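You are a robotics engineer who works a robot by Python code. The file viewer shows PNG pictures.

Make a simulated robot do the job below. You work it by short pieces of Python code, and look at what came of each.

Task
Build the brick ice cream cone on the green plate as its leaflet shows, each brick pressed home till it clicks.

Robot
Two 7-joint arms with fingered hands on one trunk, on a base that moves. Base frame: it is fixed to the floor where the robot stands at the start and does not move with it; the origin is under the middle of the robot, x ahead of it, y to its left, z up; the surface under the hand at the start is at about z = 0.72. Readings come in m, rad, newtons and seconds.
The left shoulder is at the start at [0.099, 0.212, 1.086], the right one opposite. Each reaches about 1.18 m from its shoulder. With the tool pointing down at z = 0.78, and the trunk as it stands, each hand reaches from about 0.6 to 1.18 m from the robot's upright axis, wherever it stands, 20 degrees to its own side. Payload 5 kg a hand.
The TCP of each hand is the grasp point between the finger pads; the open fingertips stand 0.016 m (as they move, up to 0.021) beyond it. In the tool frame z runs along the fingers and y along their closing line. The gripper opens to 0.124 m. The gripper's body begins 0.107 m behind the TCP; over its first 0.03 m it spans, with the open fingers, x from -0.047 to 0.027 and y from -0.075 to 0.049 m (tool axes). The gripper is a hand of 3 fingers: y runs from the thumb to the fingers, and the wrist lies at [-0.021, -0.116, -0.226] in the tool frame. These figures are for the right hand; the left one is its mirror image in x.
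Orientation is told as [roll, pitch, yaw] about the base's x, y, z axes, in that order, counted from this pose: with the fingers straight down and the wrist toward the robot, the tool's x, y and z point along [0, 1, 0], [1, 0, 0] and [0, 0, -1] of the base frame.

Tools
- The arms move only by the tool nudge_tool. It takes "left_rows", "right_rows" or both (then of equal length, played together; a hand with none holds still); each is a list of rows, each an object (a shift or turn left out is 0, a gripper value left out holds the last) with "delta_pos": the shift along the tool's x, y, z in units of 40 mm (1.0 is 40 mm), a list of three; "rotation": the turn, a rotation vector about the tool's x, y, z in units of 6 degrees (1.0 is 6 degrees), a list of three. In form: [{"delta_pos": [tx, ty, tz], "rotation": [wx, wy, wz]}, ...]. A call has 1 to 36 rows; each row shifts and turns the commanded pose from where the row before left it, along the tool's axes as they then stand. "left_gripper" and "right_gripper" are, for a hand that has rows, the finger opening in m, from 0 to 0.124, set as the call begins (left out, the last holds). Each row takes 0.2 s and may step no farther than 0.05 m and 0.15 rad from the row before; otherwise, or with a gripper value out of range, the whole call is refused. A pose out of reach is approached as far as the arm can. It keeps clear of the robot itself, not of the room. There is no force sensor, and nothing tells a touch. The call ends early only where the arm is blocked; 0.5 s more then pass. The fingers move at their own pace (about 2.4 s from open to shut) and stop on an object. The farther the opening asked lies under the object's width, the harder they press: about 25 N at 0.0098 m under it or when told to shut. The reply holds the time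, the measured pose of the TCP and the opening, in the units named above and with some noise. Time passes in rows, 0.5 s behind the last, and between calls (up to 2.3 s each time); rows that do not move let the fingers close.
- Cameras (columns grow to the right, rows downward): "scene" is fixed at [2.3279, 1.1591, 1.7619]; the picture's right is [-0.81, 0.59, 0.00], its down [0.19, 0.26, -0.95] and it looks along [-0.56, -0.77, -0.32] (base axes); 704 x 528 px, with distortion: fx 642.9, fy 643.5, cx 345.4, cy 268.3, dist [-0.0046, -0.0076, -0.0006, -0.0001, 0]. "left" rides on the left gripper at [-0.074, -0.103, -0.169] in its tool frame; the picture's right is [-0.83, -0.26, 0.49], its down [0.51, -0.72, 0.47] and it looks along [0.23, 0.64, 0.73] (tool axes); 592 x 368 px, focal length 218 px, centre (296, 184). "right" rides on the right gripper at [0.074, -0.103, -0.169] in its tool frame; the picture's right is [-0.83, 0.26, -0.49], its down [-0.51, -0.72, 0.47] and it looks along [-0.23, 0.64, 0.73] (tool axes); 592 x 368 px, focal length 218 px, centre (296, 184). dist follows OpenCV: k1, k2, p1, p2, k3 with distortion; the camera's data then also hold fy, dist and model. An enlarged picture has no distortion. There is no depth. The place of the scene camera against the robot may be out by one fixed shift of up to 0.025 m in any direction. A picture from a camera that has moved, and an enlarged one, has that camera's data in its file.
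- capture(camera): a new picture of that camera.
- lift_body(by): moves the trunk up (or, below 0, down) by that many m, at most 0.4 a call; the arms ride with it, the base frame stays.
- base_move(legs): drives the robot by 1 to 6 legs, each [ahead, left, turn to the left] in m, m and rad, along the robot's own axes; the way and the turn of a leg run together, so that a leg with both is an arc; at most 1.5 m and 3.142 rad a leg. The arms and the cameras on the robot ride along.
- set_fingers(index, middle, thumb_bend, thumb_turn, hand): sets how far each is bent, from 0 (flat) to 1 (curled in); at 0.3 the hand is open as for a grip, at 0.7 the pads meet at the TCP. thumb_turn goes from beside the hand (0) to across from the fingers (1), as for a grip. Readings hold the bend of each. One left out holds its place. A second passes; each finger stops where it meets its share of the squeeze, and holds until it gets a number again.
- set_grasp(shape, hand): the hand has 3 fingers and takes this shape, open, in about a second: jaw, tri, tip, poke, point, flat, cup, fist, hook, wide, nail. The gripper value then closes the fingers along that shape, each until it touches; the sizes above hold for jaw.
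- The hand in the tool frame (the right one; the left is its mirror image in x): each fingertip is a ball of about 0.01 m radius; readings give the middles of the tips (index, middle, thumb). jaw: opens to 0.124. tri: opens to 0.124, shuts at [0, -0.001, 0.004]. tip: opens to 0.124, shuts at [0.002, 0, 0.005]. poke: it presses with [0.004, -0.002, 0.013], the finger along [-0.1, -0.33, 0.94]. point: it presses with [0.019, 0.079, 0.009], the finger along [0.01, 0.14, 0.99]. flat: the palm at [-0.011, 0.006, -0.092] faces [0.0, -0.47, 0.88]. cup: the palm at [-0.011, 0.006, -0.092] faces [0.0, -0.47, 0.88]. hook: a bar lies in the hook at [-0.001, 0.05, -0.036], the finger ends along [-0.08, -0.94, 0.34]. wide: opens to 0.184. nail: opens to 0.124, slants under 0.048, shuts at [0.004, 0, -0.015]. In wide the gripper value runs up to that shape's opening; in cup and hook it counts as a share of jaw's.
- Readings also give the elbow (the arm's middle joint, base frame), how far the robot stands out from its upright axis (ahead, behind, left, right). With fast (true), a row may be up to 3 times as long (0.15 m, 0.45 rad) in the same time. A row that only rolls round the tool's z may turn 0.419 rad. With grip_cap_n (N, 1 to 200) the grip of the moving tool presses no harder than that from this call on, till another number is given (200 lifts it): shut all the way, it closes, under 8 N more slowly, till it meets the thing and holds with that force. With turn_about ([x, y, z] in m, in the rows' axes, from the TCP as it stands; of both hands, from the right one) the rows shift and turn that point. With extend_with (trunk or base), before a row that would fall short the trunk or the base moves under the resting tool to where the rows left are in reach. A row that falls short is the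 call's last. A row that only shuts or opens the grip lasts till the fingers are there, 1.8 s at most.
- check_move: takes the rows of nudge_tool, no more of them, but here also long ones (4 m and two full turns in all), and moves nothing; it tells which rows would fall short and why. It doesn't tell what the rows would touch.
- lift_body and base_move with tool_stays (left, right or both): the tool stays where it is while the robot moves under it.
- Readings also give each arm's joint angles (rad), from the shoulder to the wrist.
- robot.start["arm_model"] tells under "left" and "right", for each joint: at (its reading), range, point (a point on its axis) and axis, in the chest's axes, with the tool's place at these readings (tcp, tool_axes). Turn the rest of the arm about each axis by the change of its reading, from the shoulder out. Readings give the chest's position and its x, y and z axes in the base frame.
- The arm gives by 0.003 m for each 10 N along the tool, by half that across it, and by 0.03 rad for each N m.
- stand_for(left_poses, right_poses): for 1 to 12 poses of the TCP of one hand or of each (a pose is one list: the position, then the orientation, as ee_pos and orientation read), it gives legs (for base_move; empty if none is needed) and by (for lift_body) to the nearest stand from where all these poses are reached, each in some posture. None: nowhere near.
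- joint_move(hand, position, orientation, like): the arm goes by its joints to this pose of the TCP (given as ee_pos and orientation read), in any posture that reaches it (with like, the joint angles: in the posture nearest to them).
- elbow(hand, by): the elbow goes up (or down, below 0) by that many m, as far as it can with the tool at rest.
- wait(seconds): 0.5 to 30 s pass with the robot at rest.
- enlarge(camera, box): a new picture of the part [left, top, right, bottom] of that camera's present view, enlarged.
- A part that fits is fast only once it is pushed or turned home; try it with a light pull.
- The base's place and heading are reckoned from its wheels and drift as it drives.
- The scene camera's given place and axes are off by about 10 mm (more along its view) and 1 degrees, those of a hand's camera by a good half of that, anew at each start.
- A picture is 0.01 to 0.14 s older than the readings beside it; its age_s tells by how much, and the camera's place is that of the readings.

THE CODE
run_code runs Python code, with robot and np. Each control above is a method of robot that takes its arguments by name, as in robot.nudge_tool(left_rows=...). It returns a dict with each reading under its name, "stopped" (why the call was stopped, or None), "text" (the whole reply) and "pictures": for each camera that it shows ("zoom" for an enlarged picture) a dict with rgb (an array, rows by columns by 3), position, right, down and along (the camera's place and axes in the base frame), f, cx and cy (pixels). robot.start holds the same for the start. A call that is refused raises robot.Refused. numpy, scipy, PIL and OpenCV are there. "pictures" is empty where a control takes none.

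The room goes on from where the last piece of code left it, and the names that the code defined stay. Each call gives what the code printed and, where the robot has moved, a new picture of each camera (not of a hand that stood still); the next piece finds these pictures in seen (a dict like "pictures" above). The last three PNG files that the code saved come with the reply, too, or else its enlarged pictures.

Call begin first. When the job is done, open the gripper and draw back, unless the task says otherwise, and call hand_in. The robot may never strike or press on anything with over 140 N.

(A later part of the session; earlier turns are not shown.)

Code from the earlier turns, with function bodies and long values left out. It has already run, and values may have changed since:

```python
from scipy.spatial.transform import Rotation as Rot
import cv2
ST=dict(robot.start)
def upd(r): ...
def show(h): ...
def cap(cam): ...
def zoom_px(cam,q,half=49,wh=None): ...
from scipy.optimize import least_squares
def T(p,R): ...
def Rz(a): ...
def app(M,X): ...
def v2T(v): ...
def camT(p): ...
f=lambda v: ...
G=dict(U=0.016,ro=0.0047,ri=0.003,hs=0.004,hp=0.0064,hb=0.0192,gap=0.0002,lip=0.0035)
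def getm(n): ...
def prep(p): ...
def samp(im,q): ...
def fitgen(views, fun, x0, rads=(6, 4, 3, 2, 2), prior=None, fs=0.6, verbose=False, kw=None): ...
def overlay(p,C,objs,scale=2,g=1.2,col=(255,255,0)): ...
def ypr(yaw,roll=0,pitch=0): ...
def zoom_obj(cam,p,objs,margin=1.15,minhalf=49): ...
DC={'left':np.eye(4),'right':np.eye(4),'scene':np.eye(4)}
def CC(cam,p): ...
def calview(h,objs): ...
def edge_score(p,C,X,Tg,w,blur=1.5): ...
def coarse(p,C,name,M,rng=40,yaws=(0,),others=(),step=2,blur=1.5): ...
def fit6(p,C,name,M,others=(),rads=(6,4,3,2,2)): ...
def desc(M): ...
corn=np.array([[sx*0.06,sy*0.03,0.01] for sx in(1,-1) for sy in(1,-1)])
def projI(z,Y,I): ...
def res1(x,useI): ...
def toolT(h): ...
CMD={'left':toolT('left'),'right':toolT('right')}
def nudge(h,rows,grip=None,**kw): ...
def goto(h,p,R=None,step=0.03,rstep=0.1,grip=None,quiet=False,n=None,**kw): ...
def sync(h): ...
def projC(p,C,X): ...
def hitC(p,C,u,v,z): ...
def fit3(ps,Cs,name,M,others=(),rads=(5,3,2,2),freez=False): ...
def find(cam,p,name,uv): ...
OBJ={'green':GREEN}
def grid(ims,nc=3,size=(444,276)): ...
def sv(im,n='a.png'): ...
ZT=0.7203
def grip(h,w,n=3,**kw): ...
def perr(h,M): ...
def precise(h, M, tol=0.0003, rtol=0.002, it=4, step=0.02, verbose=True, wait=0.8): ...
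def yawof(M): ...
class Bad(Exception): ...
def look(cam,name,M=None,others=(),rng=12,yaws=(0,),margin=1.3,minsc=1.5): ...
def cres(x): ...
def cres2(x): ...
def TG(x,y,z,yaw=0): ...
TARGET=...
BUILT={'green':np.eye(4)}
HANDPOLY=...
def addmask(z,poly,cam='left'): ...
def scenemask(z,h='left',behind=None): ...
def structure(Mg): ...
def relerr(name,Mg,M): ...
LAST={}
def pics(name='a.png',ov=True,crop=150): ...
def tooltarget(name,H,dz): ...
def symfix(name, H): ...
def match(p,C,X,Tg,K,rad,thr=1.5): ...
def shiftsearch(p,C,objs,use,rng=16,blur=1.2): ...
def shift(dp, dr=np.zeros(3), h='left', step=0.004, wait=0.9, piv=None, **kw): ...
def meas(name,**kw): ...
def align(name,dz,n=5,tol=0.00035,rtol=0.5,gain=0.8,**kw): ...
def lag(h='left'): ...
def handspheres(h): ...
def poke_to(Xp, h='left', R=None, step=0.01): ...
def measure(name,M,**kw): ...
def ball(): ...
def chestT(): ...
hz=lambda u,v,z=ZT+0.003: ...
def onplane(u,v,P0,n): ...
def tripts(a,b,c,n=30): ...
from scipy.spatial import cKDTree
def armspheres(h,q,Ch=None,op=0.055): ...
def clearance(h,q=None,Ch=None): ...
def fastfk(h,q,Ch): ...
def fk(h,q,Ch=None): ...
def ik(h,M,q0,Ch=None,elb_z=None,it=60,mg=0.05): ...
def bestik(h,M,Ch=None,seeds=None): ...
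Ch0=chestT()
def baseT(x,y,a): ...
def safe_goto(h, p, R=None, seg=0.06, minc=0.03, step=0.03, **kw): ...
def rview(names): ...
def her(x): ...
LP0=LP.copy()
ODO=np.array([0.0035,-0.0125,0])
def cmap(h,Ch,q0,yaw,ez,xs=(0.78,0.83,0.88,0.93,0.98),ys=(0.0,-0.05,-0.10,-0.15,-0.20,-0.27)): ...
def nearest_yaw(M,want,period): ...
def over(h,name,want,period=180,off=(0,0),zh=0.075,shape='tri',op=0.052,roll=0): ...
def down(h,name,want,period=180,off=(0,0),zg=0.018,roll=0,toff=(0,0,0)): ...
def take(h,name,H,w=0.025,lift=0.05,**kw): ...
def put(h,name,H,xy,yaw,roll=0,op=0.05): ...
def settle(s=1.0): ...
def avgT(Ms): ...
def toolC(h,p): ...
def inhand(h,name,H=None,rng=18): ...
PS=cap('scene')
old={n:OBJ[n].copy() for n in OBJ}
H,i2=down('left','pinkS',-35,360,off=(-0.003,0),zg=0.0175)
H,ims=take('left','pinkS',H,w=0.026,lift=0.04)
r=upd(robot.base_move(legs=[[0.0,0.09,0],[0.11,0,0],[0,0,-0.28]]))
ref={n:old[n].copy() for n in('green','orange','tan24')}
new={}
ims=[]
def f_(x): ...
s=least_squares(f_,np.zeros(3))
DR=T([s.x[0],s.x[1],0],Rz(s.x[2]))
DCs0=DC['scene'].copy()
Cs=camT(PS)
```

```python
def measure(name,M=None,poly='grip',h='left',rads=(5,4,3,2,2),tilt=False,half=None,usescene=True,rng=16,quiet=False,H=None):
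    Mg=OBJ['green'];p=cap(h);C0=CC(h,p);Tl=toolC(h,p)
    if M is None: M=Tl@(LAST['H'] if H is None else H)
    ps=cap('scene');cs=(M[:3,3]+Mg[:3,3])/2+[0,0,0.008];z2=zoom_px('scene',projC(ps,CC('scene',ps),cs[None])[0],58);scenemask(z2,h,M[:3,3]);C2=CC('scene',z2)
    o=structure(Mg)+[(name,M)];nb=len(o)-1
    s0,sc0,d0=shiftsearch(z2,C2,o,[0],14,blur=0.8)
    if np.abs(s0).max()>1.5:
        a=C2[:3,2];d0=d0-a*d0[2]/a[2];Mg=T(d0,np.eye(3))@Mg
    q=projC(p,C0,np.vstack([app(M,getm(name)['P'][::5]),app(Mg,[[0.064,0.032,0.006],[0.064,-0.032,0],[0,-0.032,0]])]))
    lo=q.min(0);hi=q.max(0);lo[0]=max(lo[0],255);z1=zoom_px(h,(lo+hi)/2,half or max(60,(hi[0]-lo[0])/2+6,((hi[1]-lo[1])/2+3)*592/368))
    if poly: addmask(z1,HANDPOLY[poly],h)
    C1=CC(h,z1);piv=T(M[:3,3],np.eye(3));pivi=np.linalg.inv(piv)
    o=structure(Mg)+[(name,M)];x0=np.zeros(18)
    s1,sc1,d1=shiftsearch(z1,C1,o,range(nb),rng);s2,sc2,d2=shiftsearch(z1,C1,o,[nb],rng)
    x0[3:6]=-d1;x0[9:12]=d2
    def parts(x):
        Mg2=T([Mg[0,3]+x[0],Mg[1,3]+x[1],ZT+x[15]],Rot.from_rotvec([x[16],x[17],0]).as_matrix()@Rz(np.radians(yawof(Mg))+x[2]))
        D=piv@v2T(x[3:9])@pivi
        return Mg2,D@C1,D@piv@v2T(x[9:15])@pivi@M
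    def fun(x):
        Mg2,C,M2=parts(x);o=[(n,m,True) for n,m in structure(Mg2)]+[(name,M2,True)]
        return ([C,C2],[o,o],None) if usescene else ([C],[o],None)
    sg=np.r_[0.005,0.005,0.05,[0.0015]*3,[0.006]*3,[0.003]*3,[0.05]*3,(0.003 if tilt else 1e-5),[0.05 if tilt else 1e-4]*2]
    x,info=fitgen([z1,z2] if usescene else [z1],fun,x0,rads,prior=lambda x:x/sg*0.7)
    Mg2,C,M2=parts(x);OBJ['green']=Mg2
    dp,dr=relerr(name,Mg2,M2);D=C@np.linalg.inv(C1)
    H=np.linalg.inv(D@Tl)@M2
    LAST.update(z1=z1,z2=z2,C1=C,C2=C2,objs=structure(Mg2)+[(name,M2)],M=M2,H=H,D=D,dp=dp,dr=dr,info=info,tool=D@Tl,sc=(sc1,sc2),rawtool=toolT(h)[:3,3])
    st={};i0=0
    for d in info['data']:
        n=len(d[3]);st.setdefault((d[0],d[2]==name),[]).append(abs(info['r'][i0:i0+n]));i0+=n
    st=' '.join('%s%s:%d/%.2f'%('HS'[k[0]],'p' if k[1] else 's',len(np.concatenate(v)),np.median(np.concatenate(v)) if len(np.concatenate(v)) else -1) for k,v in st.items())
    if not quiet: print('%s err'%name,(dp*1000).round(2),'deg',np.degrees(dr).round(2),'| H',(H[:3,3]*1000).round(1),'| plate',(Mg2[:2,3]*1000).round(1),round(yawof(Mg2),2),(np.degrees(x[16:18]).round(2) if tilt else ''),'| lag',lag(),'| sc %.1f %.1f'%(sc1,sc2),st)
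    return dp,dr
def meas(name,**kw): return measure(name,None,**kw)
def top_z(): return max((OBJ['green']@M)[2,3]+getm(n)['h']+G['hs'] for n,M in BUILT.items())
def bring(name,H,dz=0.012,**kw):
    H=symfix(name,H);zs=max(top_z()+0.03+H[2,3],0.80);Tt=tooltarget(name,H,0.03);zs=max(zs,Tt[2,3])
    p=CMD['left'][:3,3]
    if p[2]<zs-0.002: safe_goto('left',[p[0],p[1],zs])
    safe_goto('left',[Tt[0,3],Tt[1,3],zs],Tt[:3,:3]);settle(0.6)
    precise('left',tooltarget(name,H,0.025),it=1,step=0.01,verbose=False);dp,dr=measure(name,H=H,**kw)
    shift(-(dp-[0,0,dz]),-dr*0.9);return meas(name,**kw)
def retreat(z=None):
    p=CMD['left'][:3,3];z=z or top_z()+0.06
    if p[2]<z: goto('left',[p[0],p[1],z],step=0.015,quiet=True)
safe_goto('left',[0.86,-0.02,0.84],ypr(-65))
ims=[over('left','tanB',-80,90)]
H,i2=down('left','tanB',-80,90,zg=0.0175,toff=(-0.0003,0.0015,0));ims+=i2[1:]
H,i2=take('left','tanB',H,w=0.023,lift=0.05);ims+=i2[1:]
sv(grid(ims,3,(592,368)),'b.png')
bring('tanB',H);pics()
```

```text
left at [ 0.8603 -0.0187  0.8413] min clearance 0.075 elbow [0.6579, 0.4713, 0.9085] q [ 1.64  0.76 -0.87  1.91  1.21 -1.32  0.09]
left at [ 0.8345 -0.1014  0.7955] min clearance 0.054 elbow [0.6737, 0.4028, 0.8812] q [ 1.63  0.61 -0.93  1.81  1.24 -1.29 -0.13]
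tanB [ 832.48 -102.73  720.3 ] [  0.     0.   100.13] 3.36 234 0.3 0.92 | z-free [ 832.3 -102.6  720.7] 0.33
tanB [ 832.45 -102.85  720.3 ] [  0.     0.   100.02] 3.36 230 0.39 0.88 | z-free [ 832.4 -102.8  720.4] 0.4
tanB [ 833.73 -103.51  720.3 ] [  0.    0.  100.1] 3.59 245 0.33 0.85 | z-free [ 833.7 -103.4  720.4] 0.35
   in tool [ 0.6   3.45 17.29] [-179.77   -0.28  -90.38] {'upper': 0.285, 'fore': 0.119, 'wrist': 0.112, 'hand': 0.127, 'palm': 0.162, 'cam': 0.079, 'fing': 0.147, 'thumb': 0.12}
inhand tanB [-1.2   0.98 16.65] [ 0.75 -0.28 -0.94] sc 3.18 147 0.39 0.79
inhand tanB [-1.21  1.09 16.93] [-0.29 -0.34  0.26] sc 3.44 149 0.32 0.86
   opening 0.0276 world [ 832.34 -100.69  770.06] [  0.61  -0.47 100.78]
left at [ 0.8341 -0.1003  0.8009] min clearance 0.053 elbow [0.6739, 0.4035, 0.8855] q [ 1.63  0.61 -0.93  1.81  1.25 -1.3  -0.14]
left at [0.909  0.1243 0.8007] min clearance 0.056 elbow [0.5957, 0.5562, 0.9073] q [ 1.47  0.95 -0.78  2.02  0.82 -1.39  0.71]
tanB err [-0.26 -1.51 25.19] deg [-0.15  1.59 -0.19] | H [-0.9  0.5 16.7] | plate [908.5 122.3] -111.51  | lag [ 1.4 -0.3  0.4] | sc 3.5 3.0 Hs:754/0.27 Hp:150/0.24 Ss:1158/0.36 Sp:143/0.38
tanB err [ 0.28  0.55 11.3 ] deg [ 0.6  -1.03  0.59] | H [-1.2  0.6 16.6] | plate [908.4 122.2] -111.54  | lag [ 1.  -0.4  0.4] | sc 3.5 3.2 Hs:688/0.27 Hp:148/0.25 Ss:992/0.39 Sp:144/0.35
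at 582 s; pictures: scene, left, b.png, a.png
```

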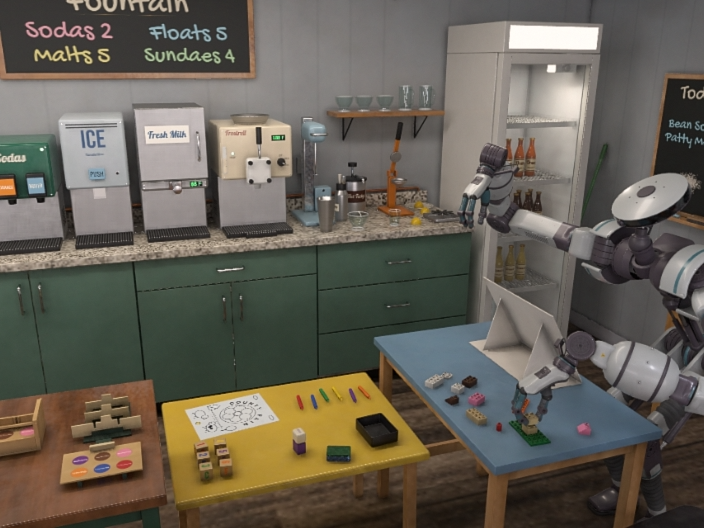

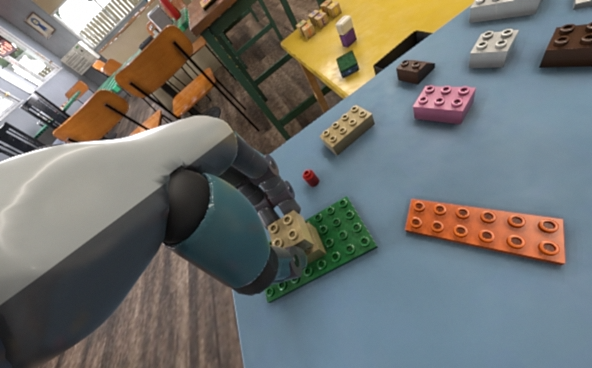

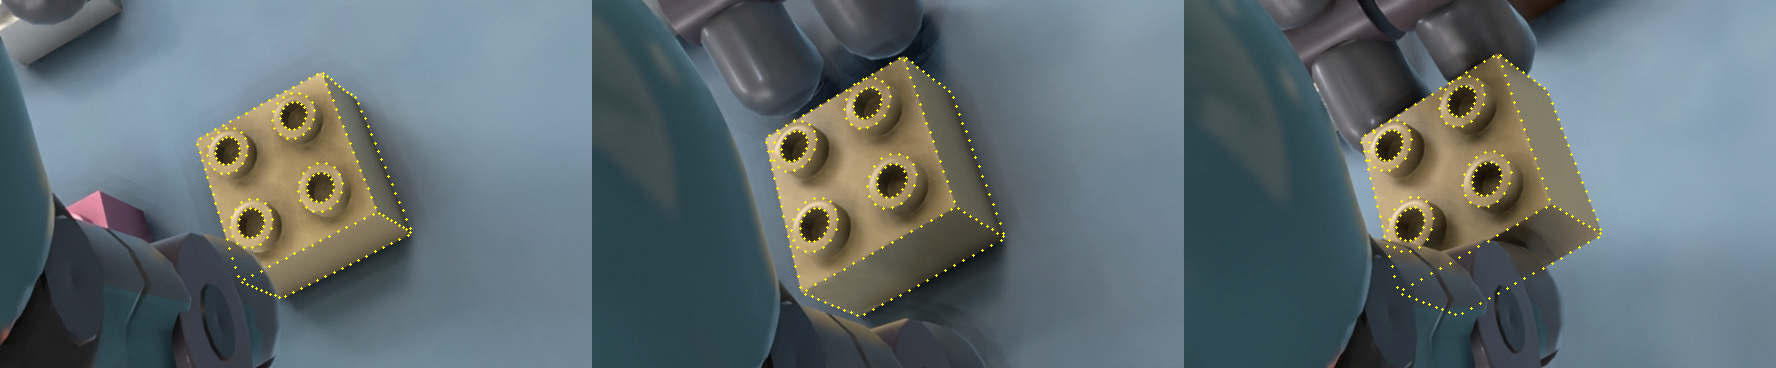

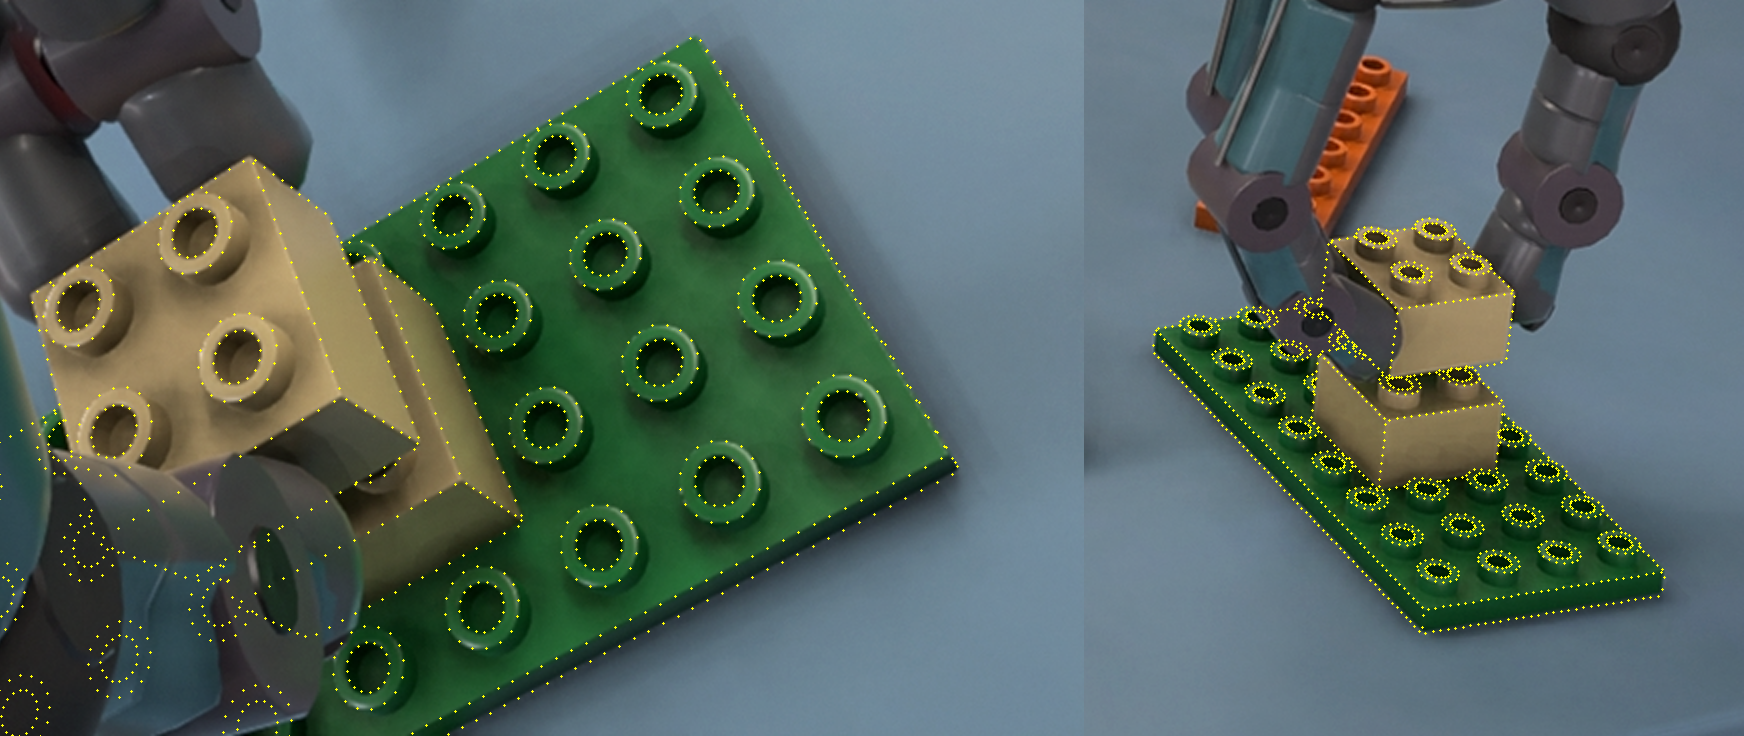

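```python
def engage(name,n=8,**kw):
    for i in range(n):
        dp,dr=LAST['dp'],LAST['dr']
        if dp[2]<0.0037: return True
        if lag()[2]<LAST.get('lag0',0)-3.5: print('rests on the studs');return False
        off=np.abs(dp[:2]).max()
        if off>0.0007 and dp[2]>0.0045: shift([-dp[0]*0.7,-dp[1]*0.7,0],-dr*0.4)
        else: shift([-dp[0]*0.5,-dp[1]*0.5,-0.0017],step=0.001)
        meas(name,**kw)
        if min(LAST['sc'])<1.2: raise Bad('poor fit')
    return False
def pinchpress(name,maxlag=10,st=0.002,slip=0.0025,**kw):
    h0=LAST['H'][2,3];hist=[]
    for i in range(14):
        shift([0,0,-st],step=0.001,wait=0.5);dp,dr=meas(name,**kw)
        if lag()[2]<-maxlag or LAST['H'][2,3]<h0-slip or min(LAST['sc'])<1.2: break
        if dp[2]<0.00012 and np.degrees(np.abs(dr[:2]).max())<0.45 and lag()[2]<-7: break
def release(name,op=0.05,up=0.03,**kw):
    l=lag()[2]/1000
    if l<-0.001: shift([0,0,-l-0.001],step=0.003,wait=0.5)
    Mp=LAST['M'];grip('left',op,3);shift([0,0,up],step=0.006,wait=0.6);return measure(name,Mp,poly='open',**kw)
print(align('tanB',0.0065));LAST['lag0']=lag()[2]
if engage('tanB'): pinchpress('tanB')
pics(ov=False)
```

```text
tanB err [ 0.46 -0.51  6.31] deg [-0.23  0.95 -0.08] | H [-1.   0.4 16.9] | plate [908.4 122.2] -111.51  | lag [ 0.5 -0.9 -1.8] | sc 3.4 3.3 Hs:671/0.28 Hp:155/0.22 Ss:910/0.36 Sp:148/0.33
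tanB err [-0.09  0.04  6.12] deg [ 0.31 -0.03 -0.48] | H [-1.   0.5 17.1] | plate [908.4 122.2] -111.5  | lag [-0.4  0.   0.5] | sc 3.5 3.6 Hs:674/0.27 Hp:157/0.23 Ss:905/0.35 Sp:152/0.30
True
tanB err [-0.2  -0.01  5.22] deg [-0.09  0.09 -0.09] | H [-0.8  0.4 17. ] | plate [908.4 122.2] -111.5  | lag [ 0.   0.2 -0.2] | sc 3.5 3.6 Hs:661/0.28 Hp:153/0.23 Ss:890/0.35 Sp:149/0.33
tanB err [-0.21  0.1   3.35] deg [0.02 0.2  0.13] | H [-0.8  0.5 16.9] | plate [908.4 122.2] -111.52  | lag [ 0.3  0.8 -0.6] | sc 3.6 3.4 Hs:661/0.27 Hp:147/0.23 Ss:871/0.36 Sp:150/0.36
tanB err [-0.21  0.12  3.01] deg [ 0.35 -0.16  0.08] | H [-0.9  0.5 16.4] | plate [908.4 122.2] -111.52  | lag [ 0.4  0.8 -1.1] | sc 3.5 3.4 Hs:656/0.25 Hp:145/0.18 Ss:866/0.37 Sp:150/0.34
tanB err [-0.22  0.15  2.94] deg [ 0.08  0.15 -0.01] | H [-1.   0.6 16.1] | plate [908.4 122.2] -111.53  | lag [ 0.5  0.8 -2.7] | sc 3.6 3.5 Hs:658/0.27 Hp:147/0.18 Ss:865/0.37 Sp:151/0.37
tanB err [-0.21  0.11  2.69] deg [0.06 0.32 0.07] | H [-0.7  0.6 15.7] | plate [908.4 122.2] -111.53  | lag [ 0.6  0.6 -4.5] | sc 3.5 3.4 Hs:654/0.28 Hp:142/0.21 Ss:859/0.36 Sp:142/0.35
tanB err [-0.2   0.11  1.56] deg [0.09 0.43 0.09] | H [-0.7  0.6 15.7] | plate [908.4 122.2] -111.54  | lag [ 0.2  1.1 -6.3] | sc 3.5 3.4 Hs:651/0.27 Hp:135/0.24 Ss:860/0.36 Sp:143/0.30
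tanB err [-0.19  0.1  -0.12] deg [-0.05  0.26  0.15] | H [-0.7  0.5 15.6] | plate [908.4 122.2] -111.54  | lag [-0.3  1.  -6.1] | sc 3.4 3.7 Hs:641/0.27 Hp:136/0.23 Ss:851/0.38 Sp:146/0.30
tanB err [-0.2   0.1  -0.13] deg [-0.04  0.23  0.14] | H [-0.8  0.4 15.1] | plate [908.4 122.2] -111.55  | lag [-0.4  0.9 -7.6] | sc 3.5 3.7 Hs:638/0.27 Hp:136/0.21 Ss:849/0.39 Sp:142/0.29
at 595 s; pictures: scene, left, a.png
```

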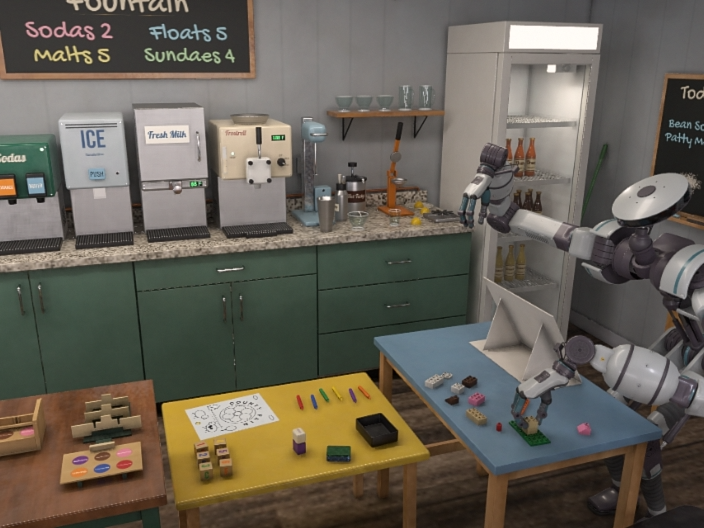

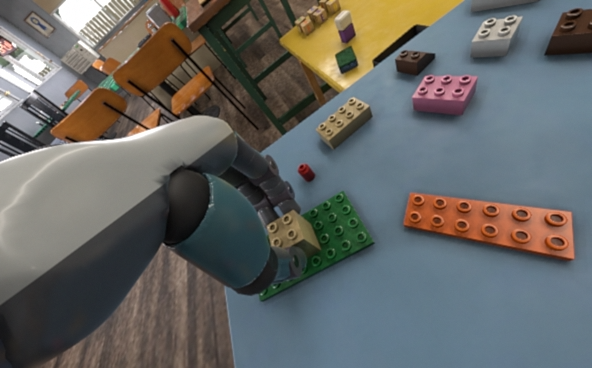

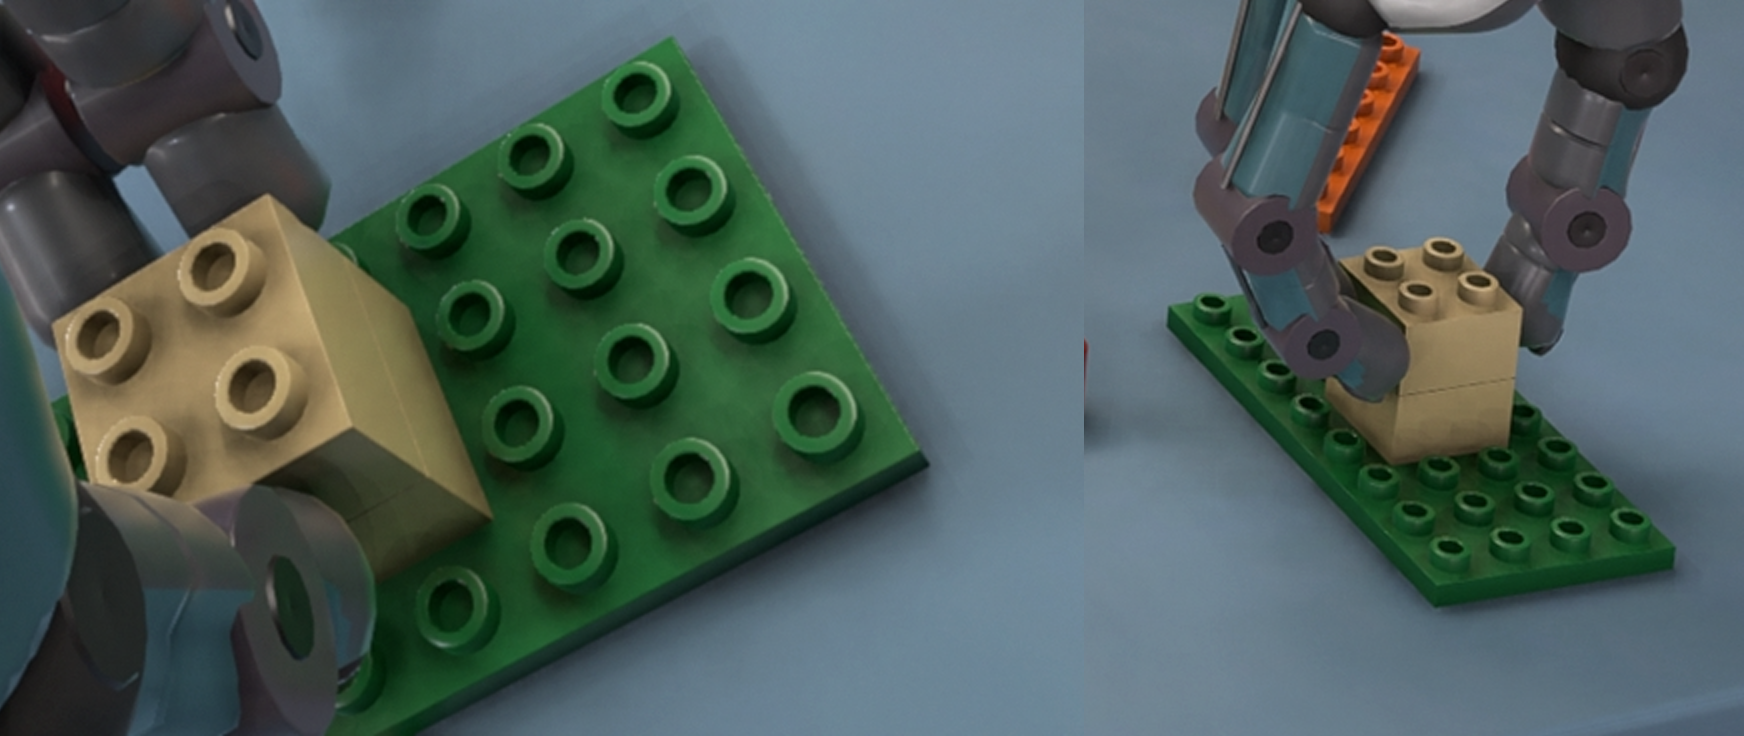

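```python
release('tanB');BUILT['tanB']=TARGET['tanB'];retreat()
ims=[over('left','tan24',-11,180,zh=0.10)]
H,i2=down('left','tan24',-11,180,zg=0.0175,toff=(-0.0003,0.001,0));ims+=i2[1:]
H,i2=take('left','tan24',H,w=0.023,lift=0.05);ims+=i2[1:]
sv(grid(ims,3,(592,368)),'b.png')
bring('tan24',H);print(align('tan24',0.0065));pics()
```

```text
tanB err [-0.22  0.22 -0.09] deg [0.28 0.33 0.1 ] | H [-0.5  0.6 44.7] | plate [908.4 122.2] -111.56  | lag [1.8 0.8 1.1] | sc 3.5 3.6 Hs:727/0.27 Hp:220/0.26 Ss:941/0.37 Sp:191/0.30
left at [ 0.9774 -0.0184  0.8232] min clearance 0.147 elbow [0.6818, 0.3954, 0.8956] q [ 1.66  0.6  -0.9   1.74  0.63 -1.56  0.89]
tan24 [977.93 -19.88 720.3 ] [ 0.    0.   79.07] 3.34 384 0.35 0.91 | z-free [977.2 -20.2 722. ] 0.21
tan24 [977.57 -20.96 720.3 ] [ 0.  0. 79.] 3.22 371 0.37 0.91 | z-free [977.  -21.2 721.2] 0.32
tan24 [978.3  -21.59 720.3 ] [ 0.    0.   79.07] 2.71 319 0.3 0.92 | z-free [978.3 -21.6 720.4] 0.31
   in tool [-1.21  1.17 18.4 ] [-179.77   -0.11   -0.07] {'upper': 0.281, 'fore': 0.146, 'wrist': 0.145, 'hand': 0.16, 'palm': 0.241, 'cam': 0.193, 'fing': 0.296, 'thumb': 0.222}
inhand tan24 [ 0.28  1.38 17.75] [0.62 0.43 0.16] sc 3.39 220 0.21 0.96
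inhand tan24 [ 0.27  1.28 17.62] [-0.18 -0.23 -0.01] sc 3.78 219 0.23 0.91
   opening 0.0277 world [980.48 -21.66 771.79] [ 0.44 -0.2  78.92]
left at [ 0.9769 -0.0213  0.8167] min clearance 0.145 elbow [0.6824, 0.3952, 0.8886] q [ 1.66  0.59 -0.9   1.73  0.62 -1.56  0.89]
left at [0.9049 0.1227 0.8173] min clearance 0.127 elbow [0.5998, 0.5584, 0.9099] q [ 1.49  0.96 -0.78  2.03  0.84 -1.4   0.74]
tan24 err [-0.3   1.55 26.3 ] deg [-0.02 -0.25 -0.17] | H [ 0.4  1.4 17.9] | plate [908.5 122.3] -111.57  | lag [1.3 0.7 1.7] | sc 3.2 3.6 Hs:800/0.28 Hp:218/0.22 Ss:1151/0.38 Sp:231/0.36
tan24 err [-0.11  0.25 11.85] deg [ 0.17 -0.39 -1.  ] | H [ 0.6  1.4 17.8] | plate [908.4 122.2] -111.57  | lag [2.3 0.6 1.1] | sc 3.3 3.5 Hs:702/0.28 Hp:224/0.24 Ss:1070/0.37 Sp:238/0.30
tan24 err [ 0.58 -0.07  6.38] deg [ 0.21  0.02 -0.04] | H [ 0.6  1.3 17.8] | plate [908.4 122.2] -111.56  | lag [ 0.6 -0.2  1.3] | sc 3.3 3.7 Hs:669/0.25 Hp:223/0.20 Ss:1022/0.37 Sp:293/0.33
tan24 err [-0.26  0.21  6.43] deg [0.29 0.13 0.17] | H [ 0.4  1.3 17.7] | plate [908.4 122.2] -111.55  | lag [0.9 0.1 1.2] | sc 3.3 3.6 Hs:672/0.27 Hp:222/0.24 Ss:1026/0.37 Sp:234/0.34
True
at 623 s; pictures: scene, left, b.png, a.png
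```

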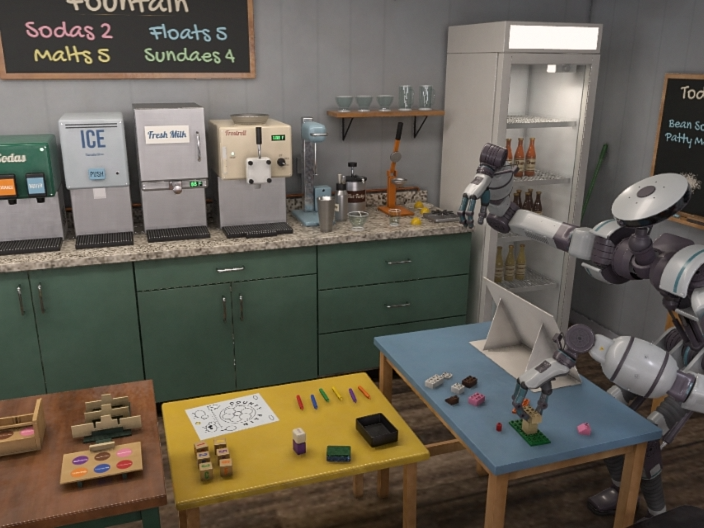

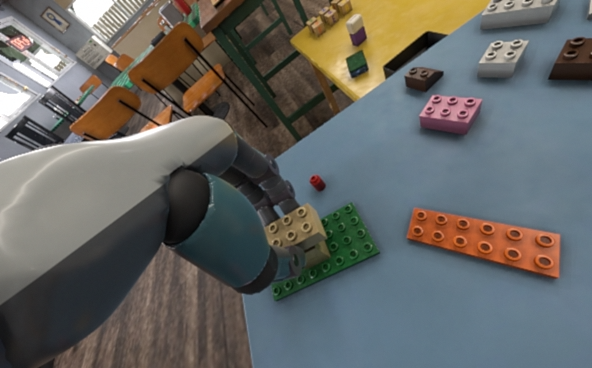

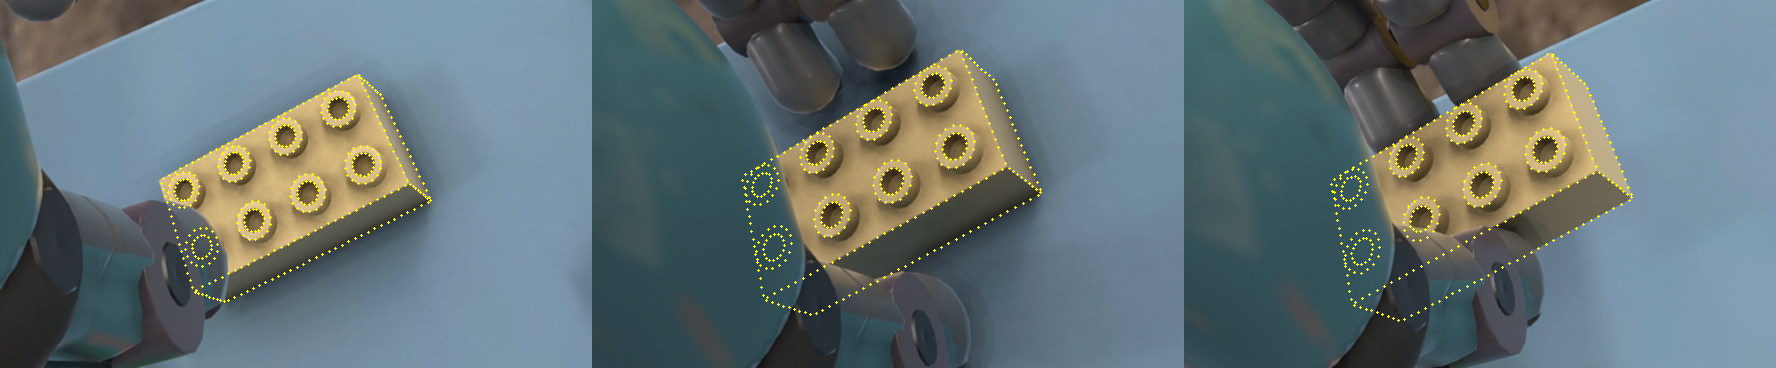

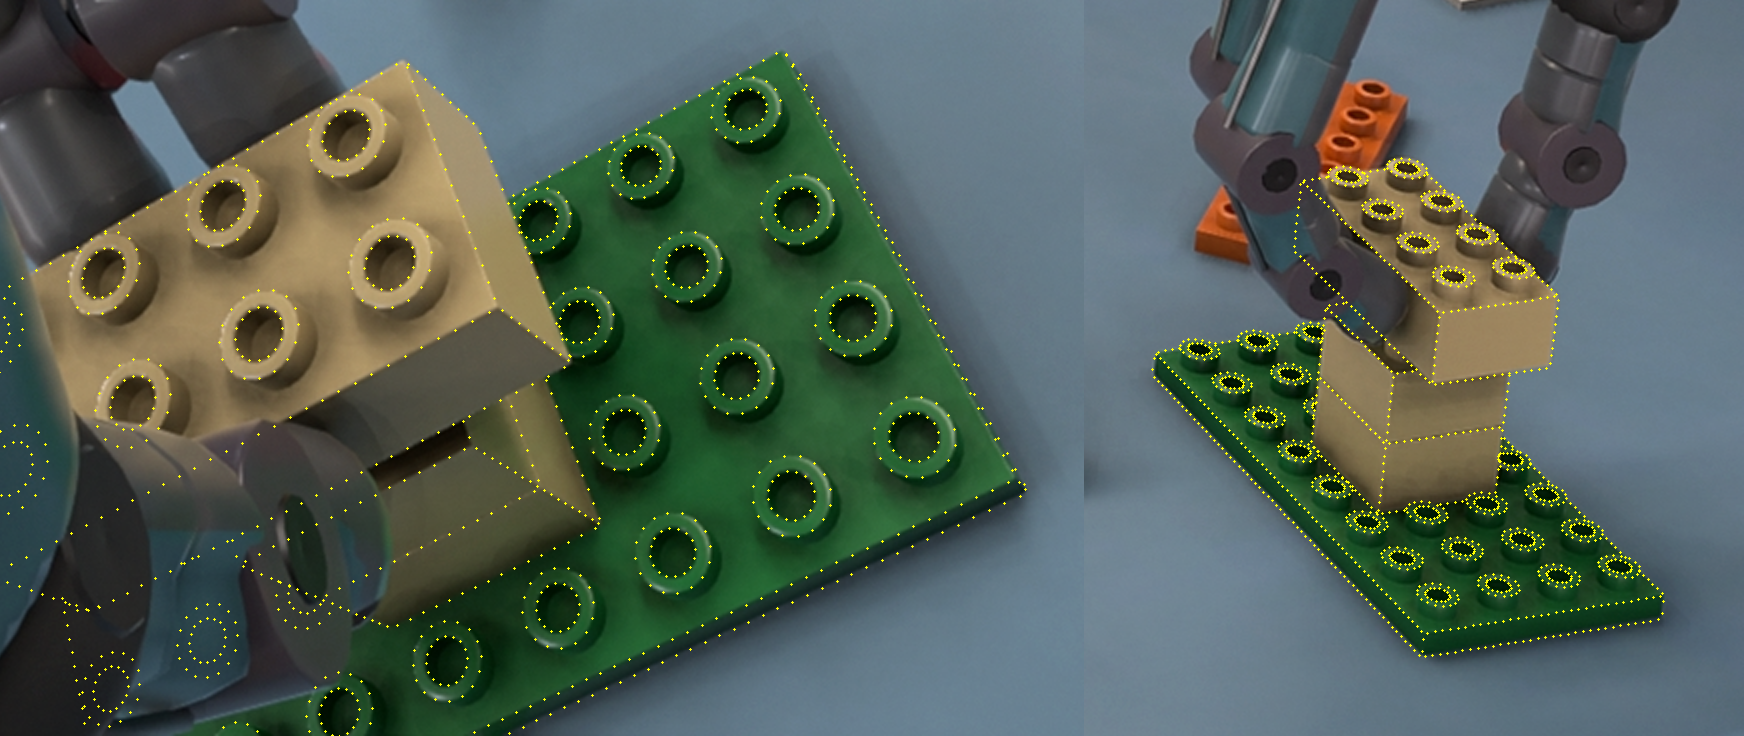

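```python
LAST['lag0']=lag()[2]
if engage('tan24'): pinchpress('tan24')
pics(ov=False)
```

```text
tan24 err [-0.03  0.07  5.42] deg [ 0.3  -0.08  0.63] | H [ 0.2  1.2 17.7] | plate [908.4 122.2] -111.56  | lag [1.9 0.4 0.1] | sc 3.4 3.6 Hs:687/0.27 Hp:225/0.26 Ss:1027/0.38 Sp:219/0.37
tan24 err [-0.07  0.22  3.51] deg [ 0.27 -0.05  0.4 ] | H [ 0.2  1.2 17.6] | plate [908.3 122.3] -111.5  | lag [ 0.7 -0.7  1. ] | sc 3.4 3.6 Hs:678/0.27 Hp:226/0.24 Ss:1031/0.38 Sp:235/0.36
tan24 err [-0.06  0.14  3.06] deg [0.23 0.08 0.12] | H [ 0.3  1.2 17.4] | plate [908.4 122.2] -111.42  | lag [ 1.4 -1.2 -0.1] | sc 3.4 3.6 Hs:663/0.26 Hp:221/0.21 Ss:1011/0.37 Sp:234/0.33
tan24 err [-0.09  0.18  2.9 ] deg [0.29 0.16 0.08] | H [ 0.4  1.2 17.2] | plate [908.3 122.1] -111.41  | lag [ 1.1 -1.2 -1.7] | sc 3.2 3.6 Hs:654/0.25 Hp:220/0.22 Ss:1016/0.38 Sp:240/0.34
tan24 err [-0.1   0.2   2.68] deg [0.25 0.52 0.11] | H [ 0.5  1.2 16.9] | plate [908.3 122.1] -111.4  | lag [ 0.9  0.4 -3.8] | sc 3.3 3.6 Hs:656/0.25 Hp:217/0.25 Ss:1011/0.38 Sp:228/0.38
tan24 err [-0.09  0.19  2.55] deg [0.32 0.65 0.1 ] | H [ 0.5  1.2 16.7] | plate [908.4 122.1] -111.4  | lag [ 0.8  0.4 -5.5] | sc 3.2 3.7 Hs:649/0.24 Hp:216/0.20 Ss:1015/0.38 Sp:225/0.36
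tan24 err [-0.13  0.22  0.07] deg [0.28 0.93 0.12] | H [ 0.4  1.3 16.8] | plate [908.4 122.1] -111.42  | lag [ 0.9  0.5 -3.9] | sc 3.3 3.7 Hs:638/0.24 Hp:219/0.25 Ss:997/0.39 Sp:233/0.31
tan24 err [-0.09  0.2  -0.23] deg [-0.01  0.12  0.11] | H [ 0.4  1.2 16.6] | plate [908.3 122.1] -111.42  | lag [ 0.8  0.5 -5.5] | sc 3.4 3.7 Hs:642/0.26 Hp:218/0.21 Ss:983/0.39 Sp:234/0.31
tan24 err [-0.07  0.18 -0.24] deg [-0.01  0.12  0.11] | H [ 0.5  1.2 16.3] | plate [908.4 122.1] -111.42  | lag [ 0.8  0.1 -7.1] | sc 3.3 3.7 Hs:632/0.27 Hp:214/0.22 Ss:991/0.38 Sp:238/0.30
at 635 s; pictures: scene, left, a.png
```

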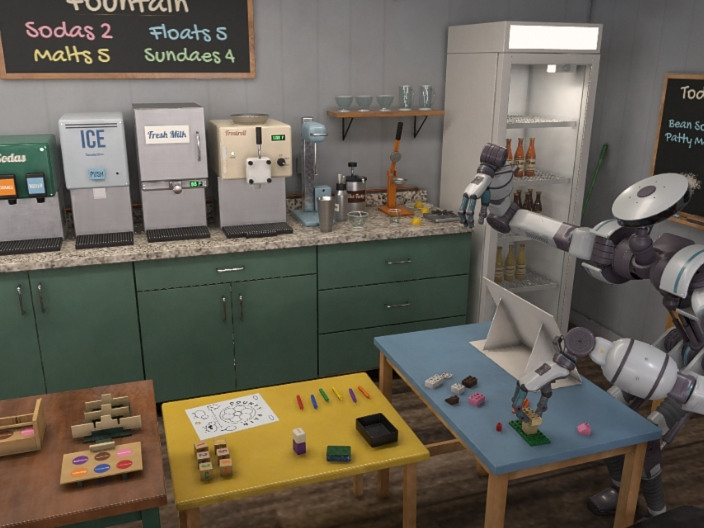

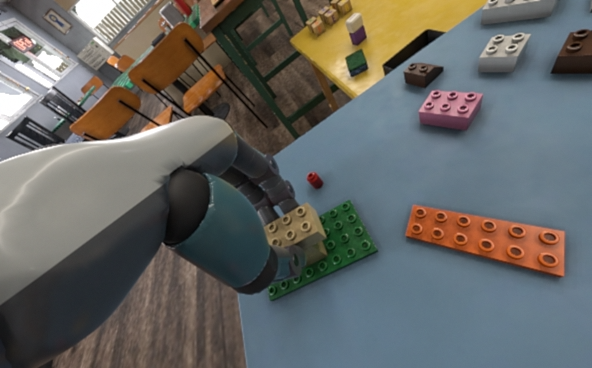

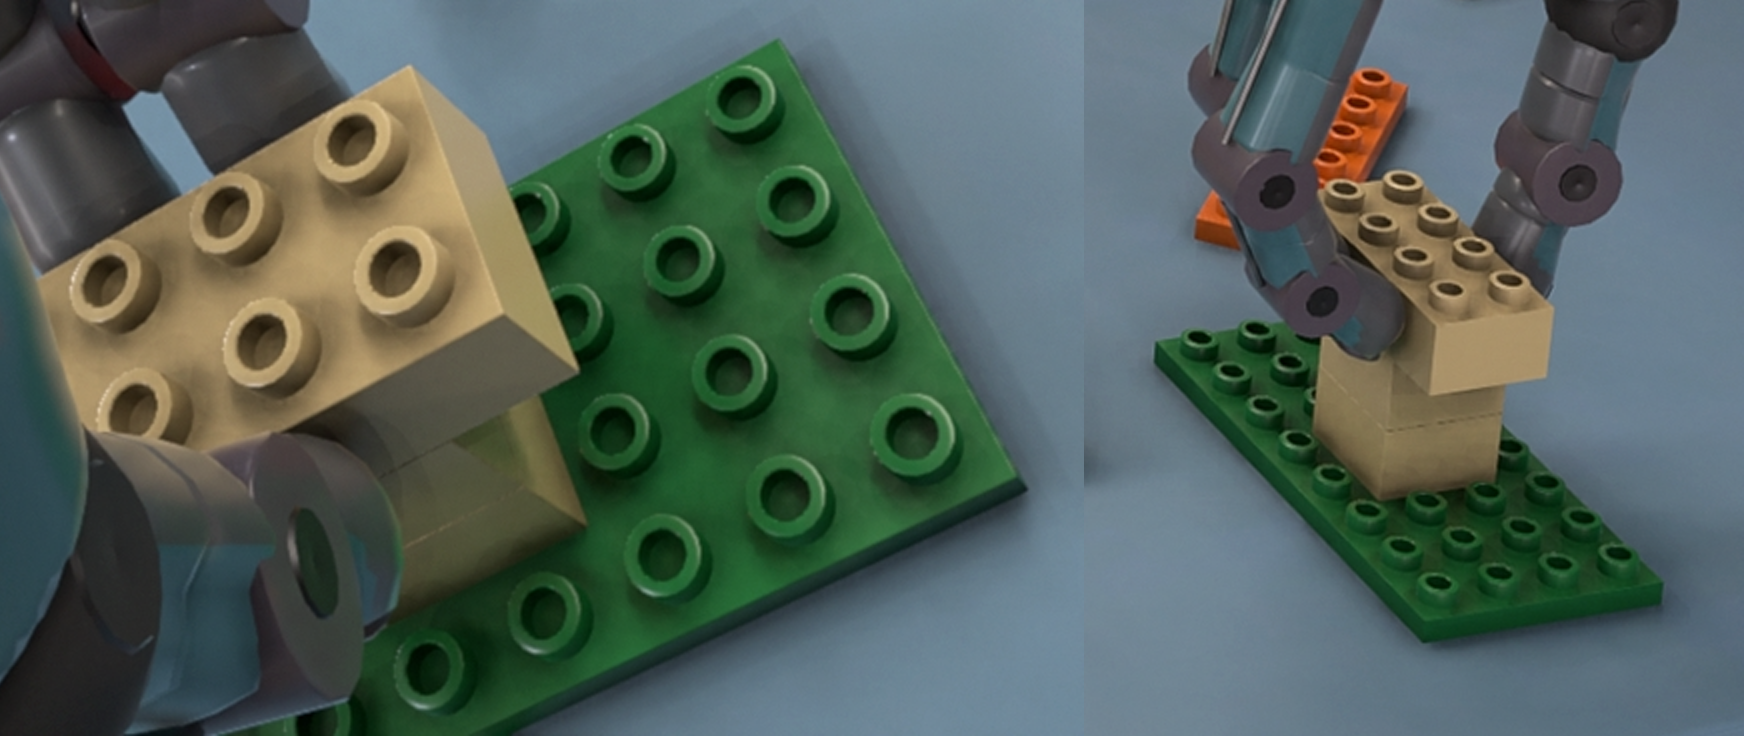

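```python
release('tan24');BUILT['tan24']=TARGET['tan24'];retreat()
safe_goto('left',[0.82,0.03,0.85],ypr(-60))
ims=[over('left','orange',-65,180,zh=0.05,shape='nail',op=0.043)];print(ST['left_fingertips'],ST['left_opening'])
tips=np.array(ST['left_fingertips']);mid=(tips[0]+tips[2])/2;print(mid)
def nail_to(name,want,period,z,mid,it=2):
    M=OBJ[name];R=ypr(nearest_yaw(M,want,period));Mt=T(np.r_[M[:2,3],ZT+z]-R@np.array([mid[0],mid[1]+0.001,0]),R)
    precise('left',Mt,it=it,step=0.008,verbose=False,wait=0.6)
nail_to('orange',-65,180,0.012,mid,1);OBJ['orange'],im=look('left','orange');ims.append(im)
nail_to('orange',-65,180,0.0,mid);OBJ['orange'],im=look('left','orange');ims.append(im);print(desc(np.linalg.inv(toolT('left'))@OBJ['orange']),lag(),toolT('left')[2,3]-ZT)
def szoom(X=None,half=58):
    X=toolT('left')[:3,3] if X is None else X
    return zoom_px('scene',projC(PS,CC('scene',PS),np.array(X)[None])[0],half)
sv(grid(ims,3,(592,368)),'b.png');sv(cv2.resize(np.asarray(szoom()['rgb'])[100:400,150:550],None,fx=3,fy=3,interpolation=cv2.INTER_CUBIC))
```

```text
tan24 err [-0.09  0.25 -0.18] deg [0.18 0.1  0.12] | H [ 0.2  1.4 43.2] | plate [908.3 122.1] -111.43  | lag [1.4 0.5 0.5] | sc 3.2 3.7 Hs:642/0.27 Hp:336/0.25 Ss:1041/0.39 Sp:310/0.37
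left at [0.8199 0.0308 0.8485] min clearance 0.077 elbow [0.626, 0.523, 0.9129] q [ 1.56  0.88 -0.8   2.07  1.19 -1.34  0.21]
left at [0.8089 0.0122 0.7682] min clearance 0.066 elbow [0.6096, 0.5233, 0.878] q [ 1.47  0.86 -0.86  2.05  1.14 -1.23  0.11]
orange [808.96  12.59 720.3 ] [ 0.    0.   24.63] 2.62 452 0.3 0.86 | z-free [808.5  12.9 721.4] 0.24
[[-0.0044, 0.0313, -0.0148], [0.0125, -0.0038, -0.0572], [-0.0033, -0.0319, -0.0165]] 0.0431
[-0.0039 -0.0003 -0.0157]
orange [807.91  11.6  720.3 ] [ 0.    0.   24.69] 2.81 466 0.29 0.91 | z-free [807.9  11.6 720.3] 0.3
orange [808.88  13.32 720.3 ] [ 0.   0.  24.7] 2.6 433 0.35 0.82 | z-free [809.2  13.1 719.8] 0.28
[-3.14 -1.13 -0.6 ] [179.94   0.     0.04] [ 0.1 -0.1  1.1] -0.0006000000000000449
at 654 s; pictures: scene, left, b.png, a.png
```

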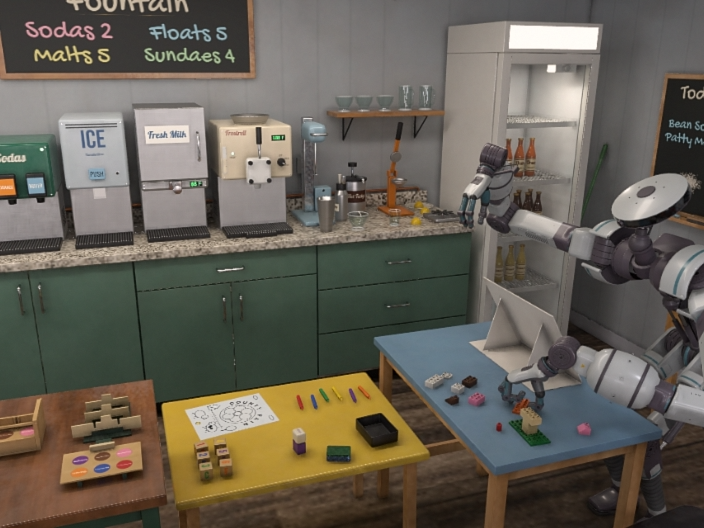

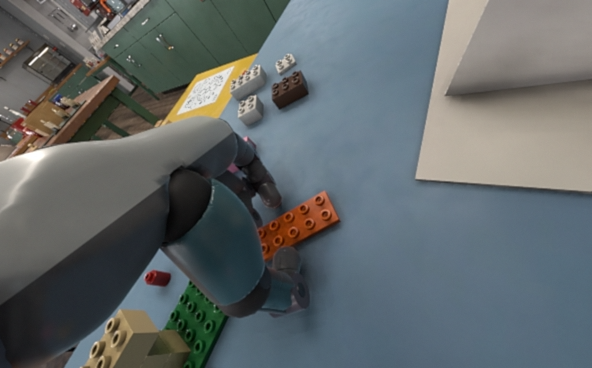

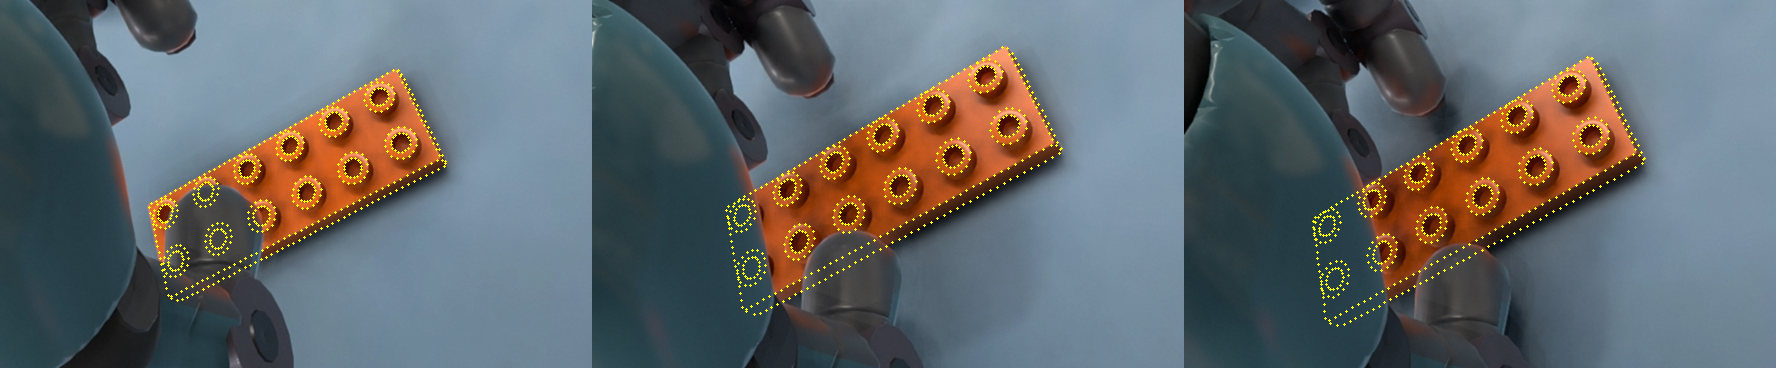

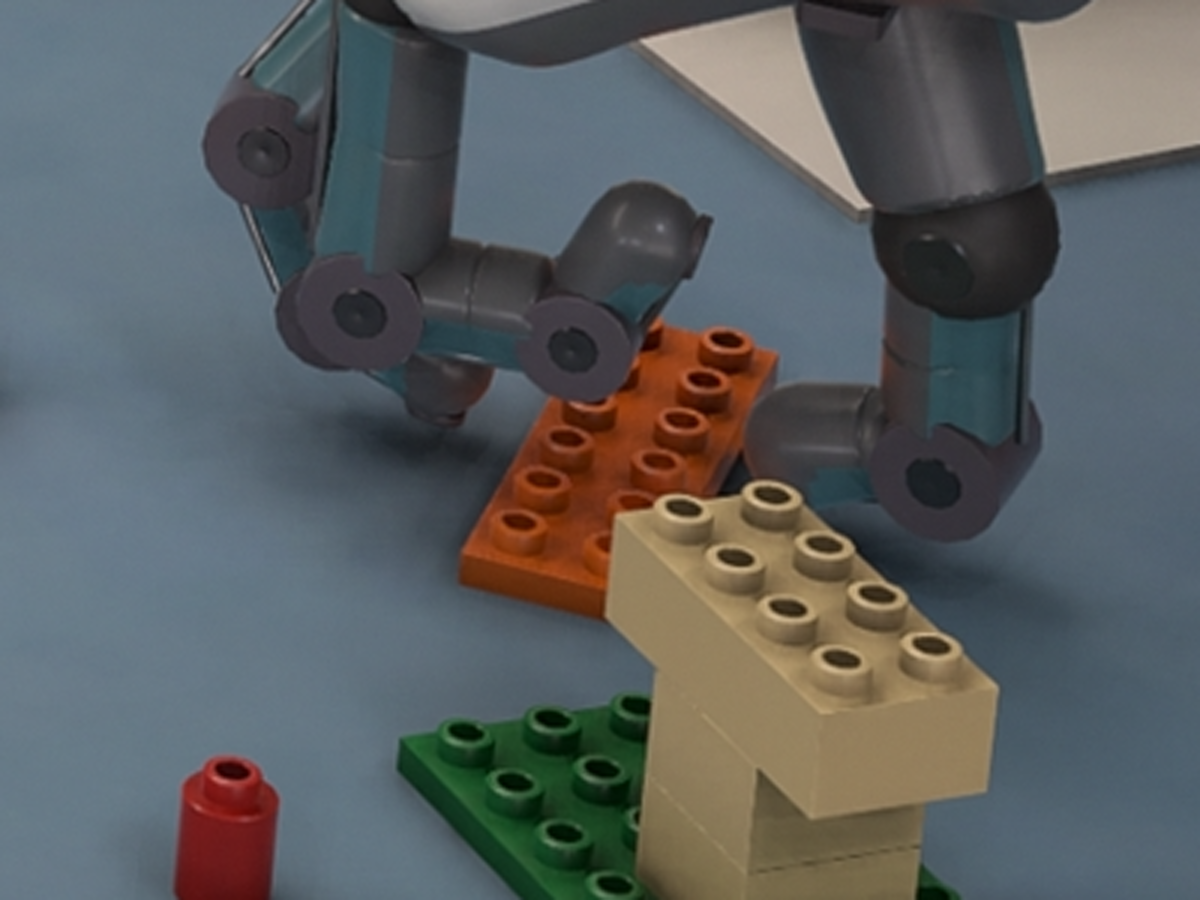

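```python
def height_by(name):
    p=cap('left');M=OBJ[name];z=zoom_obj('left',p,[(name,M)],1.3);C=CC('left',z);addmask(z,HANDPOLY['nail'])
    s_,sc,d=shiftsearch(z,C,[(name,M)],[0],14);M2,info=fit3([z],[C],name,T(d,np.eye(3))@M,freez=True);H=np.linalg.inv(toolC('left',p))@M2;return H
HANDPOLY['nail']=np.array([(0,155),(150,131),(190,113),(227,117),(243,136),(258,143),(272,175),(284,200),(276,212),(262,210),(263,225),(260,236),(268,262),(272,250),(285,243),(300,252),(303,272),(313,296),(308,312),(275,319),(225,319),(170,262),(122,293),(44,368),(0,368)],float)
for i in range(5):
    goto('left',CMD['left'][:3,3]+[0,0,-0.0015],step=0.001,quiet=True);settle(0.5);H=height_by('orange')
    print((H[:3,3]*1000).round(2),lag(),round(1000*(toolT('left')[2,3]-ZT),1),ST['left_fingertips'][0],ST['left_fingertips'][2])
    if lag()[2]<-0.9: break
sv(cv2.resize(np.asarray(szoom()['rgb'])[100:400,150:550],None,fx=3,fy=3,interpolation=cv2.INTER_CUBIC))
```

```text
[-4.11  0.36 -1.85] [1.1 0.2 0.9] -1.9 [-0.0044, 0.0313, -0.0148] [-0.0033, -0.0319, -0.0165]
[-4.14  0.38 -2.83] [0.2 0.9 1.2] -3.7 [-0.0044, 0.0313, -0.0148] [-0.0033, -0.0319, -0.0165]
[-4.18  0.37 -4.13] [0.6 0.6 0.4] -4.4 [-0.0044, 0.0313, -0.0148] [-0.0033, -0.0319, -0.0165]
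[-3.95 -0.22 -4.43] [-0.7 -0.7 -1.1] -4.4 [-0.0026, 0.0314, -0.0141] [-0.0033, -0.0319, -0.0165]
at 659 s; pictures: scene, left, a.png
```

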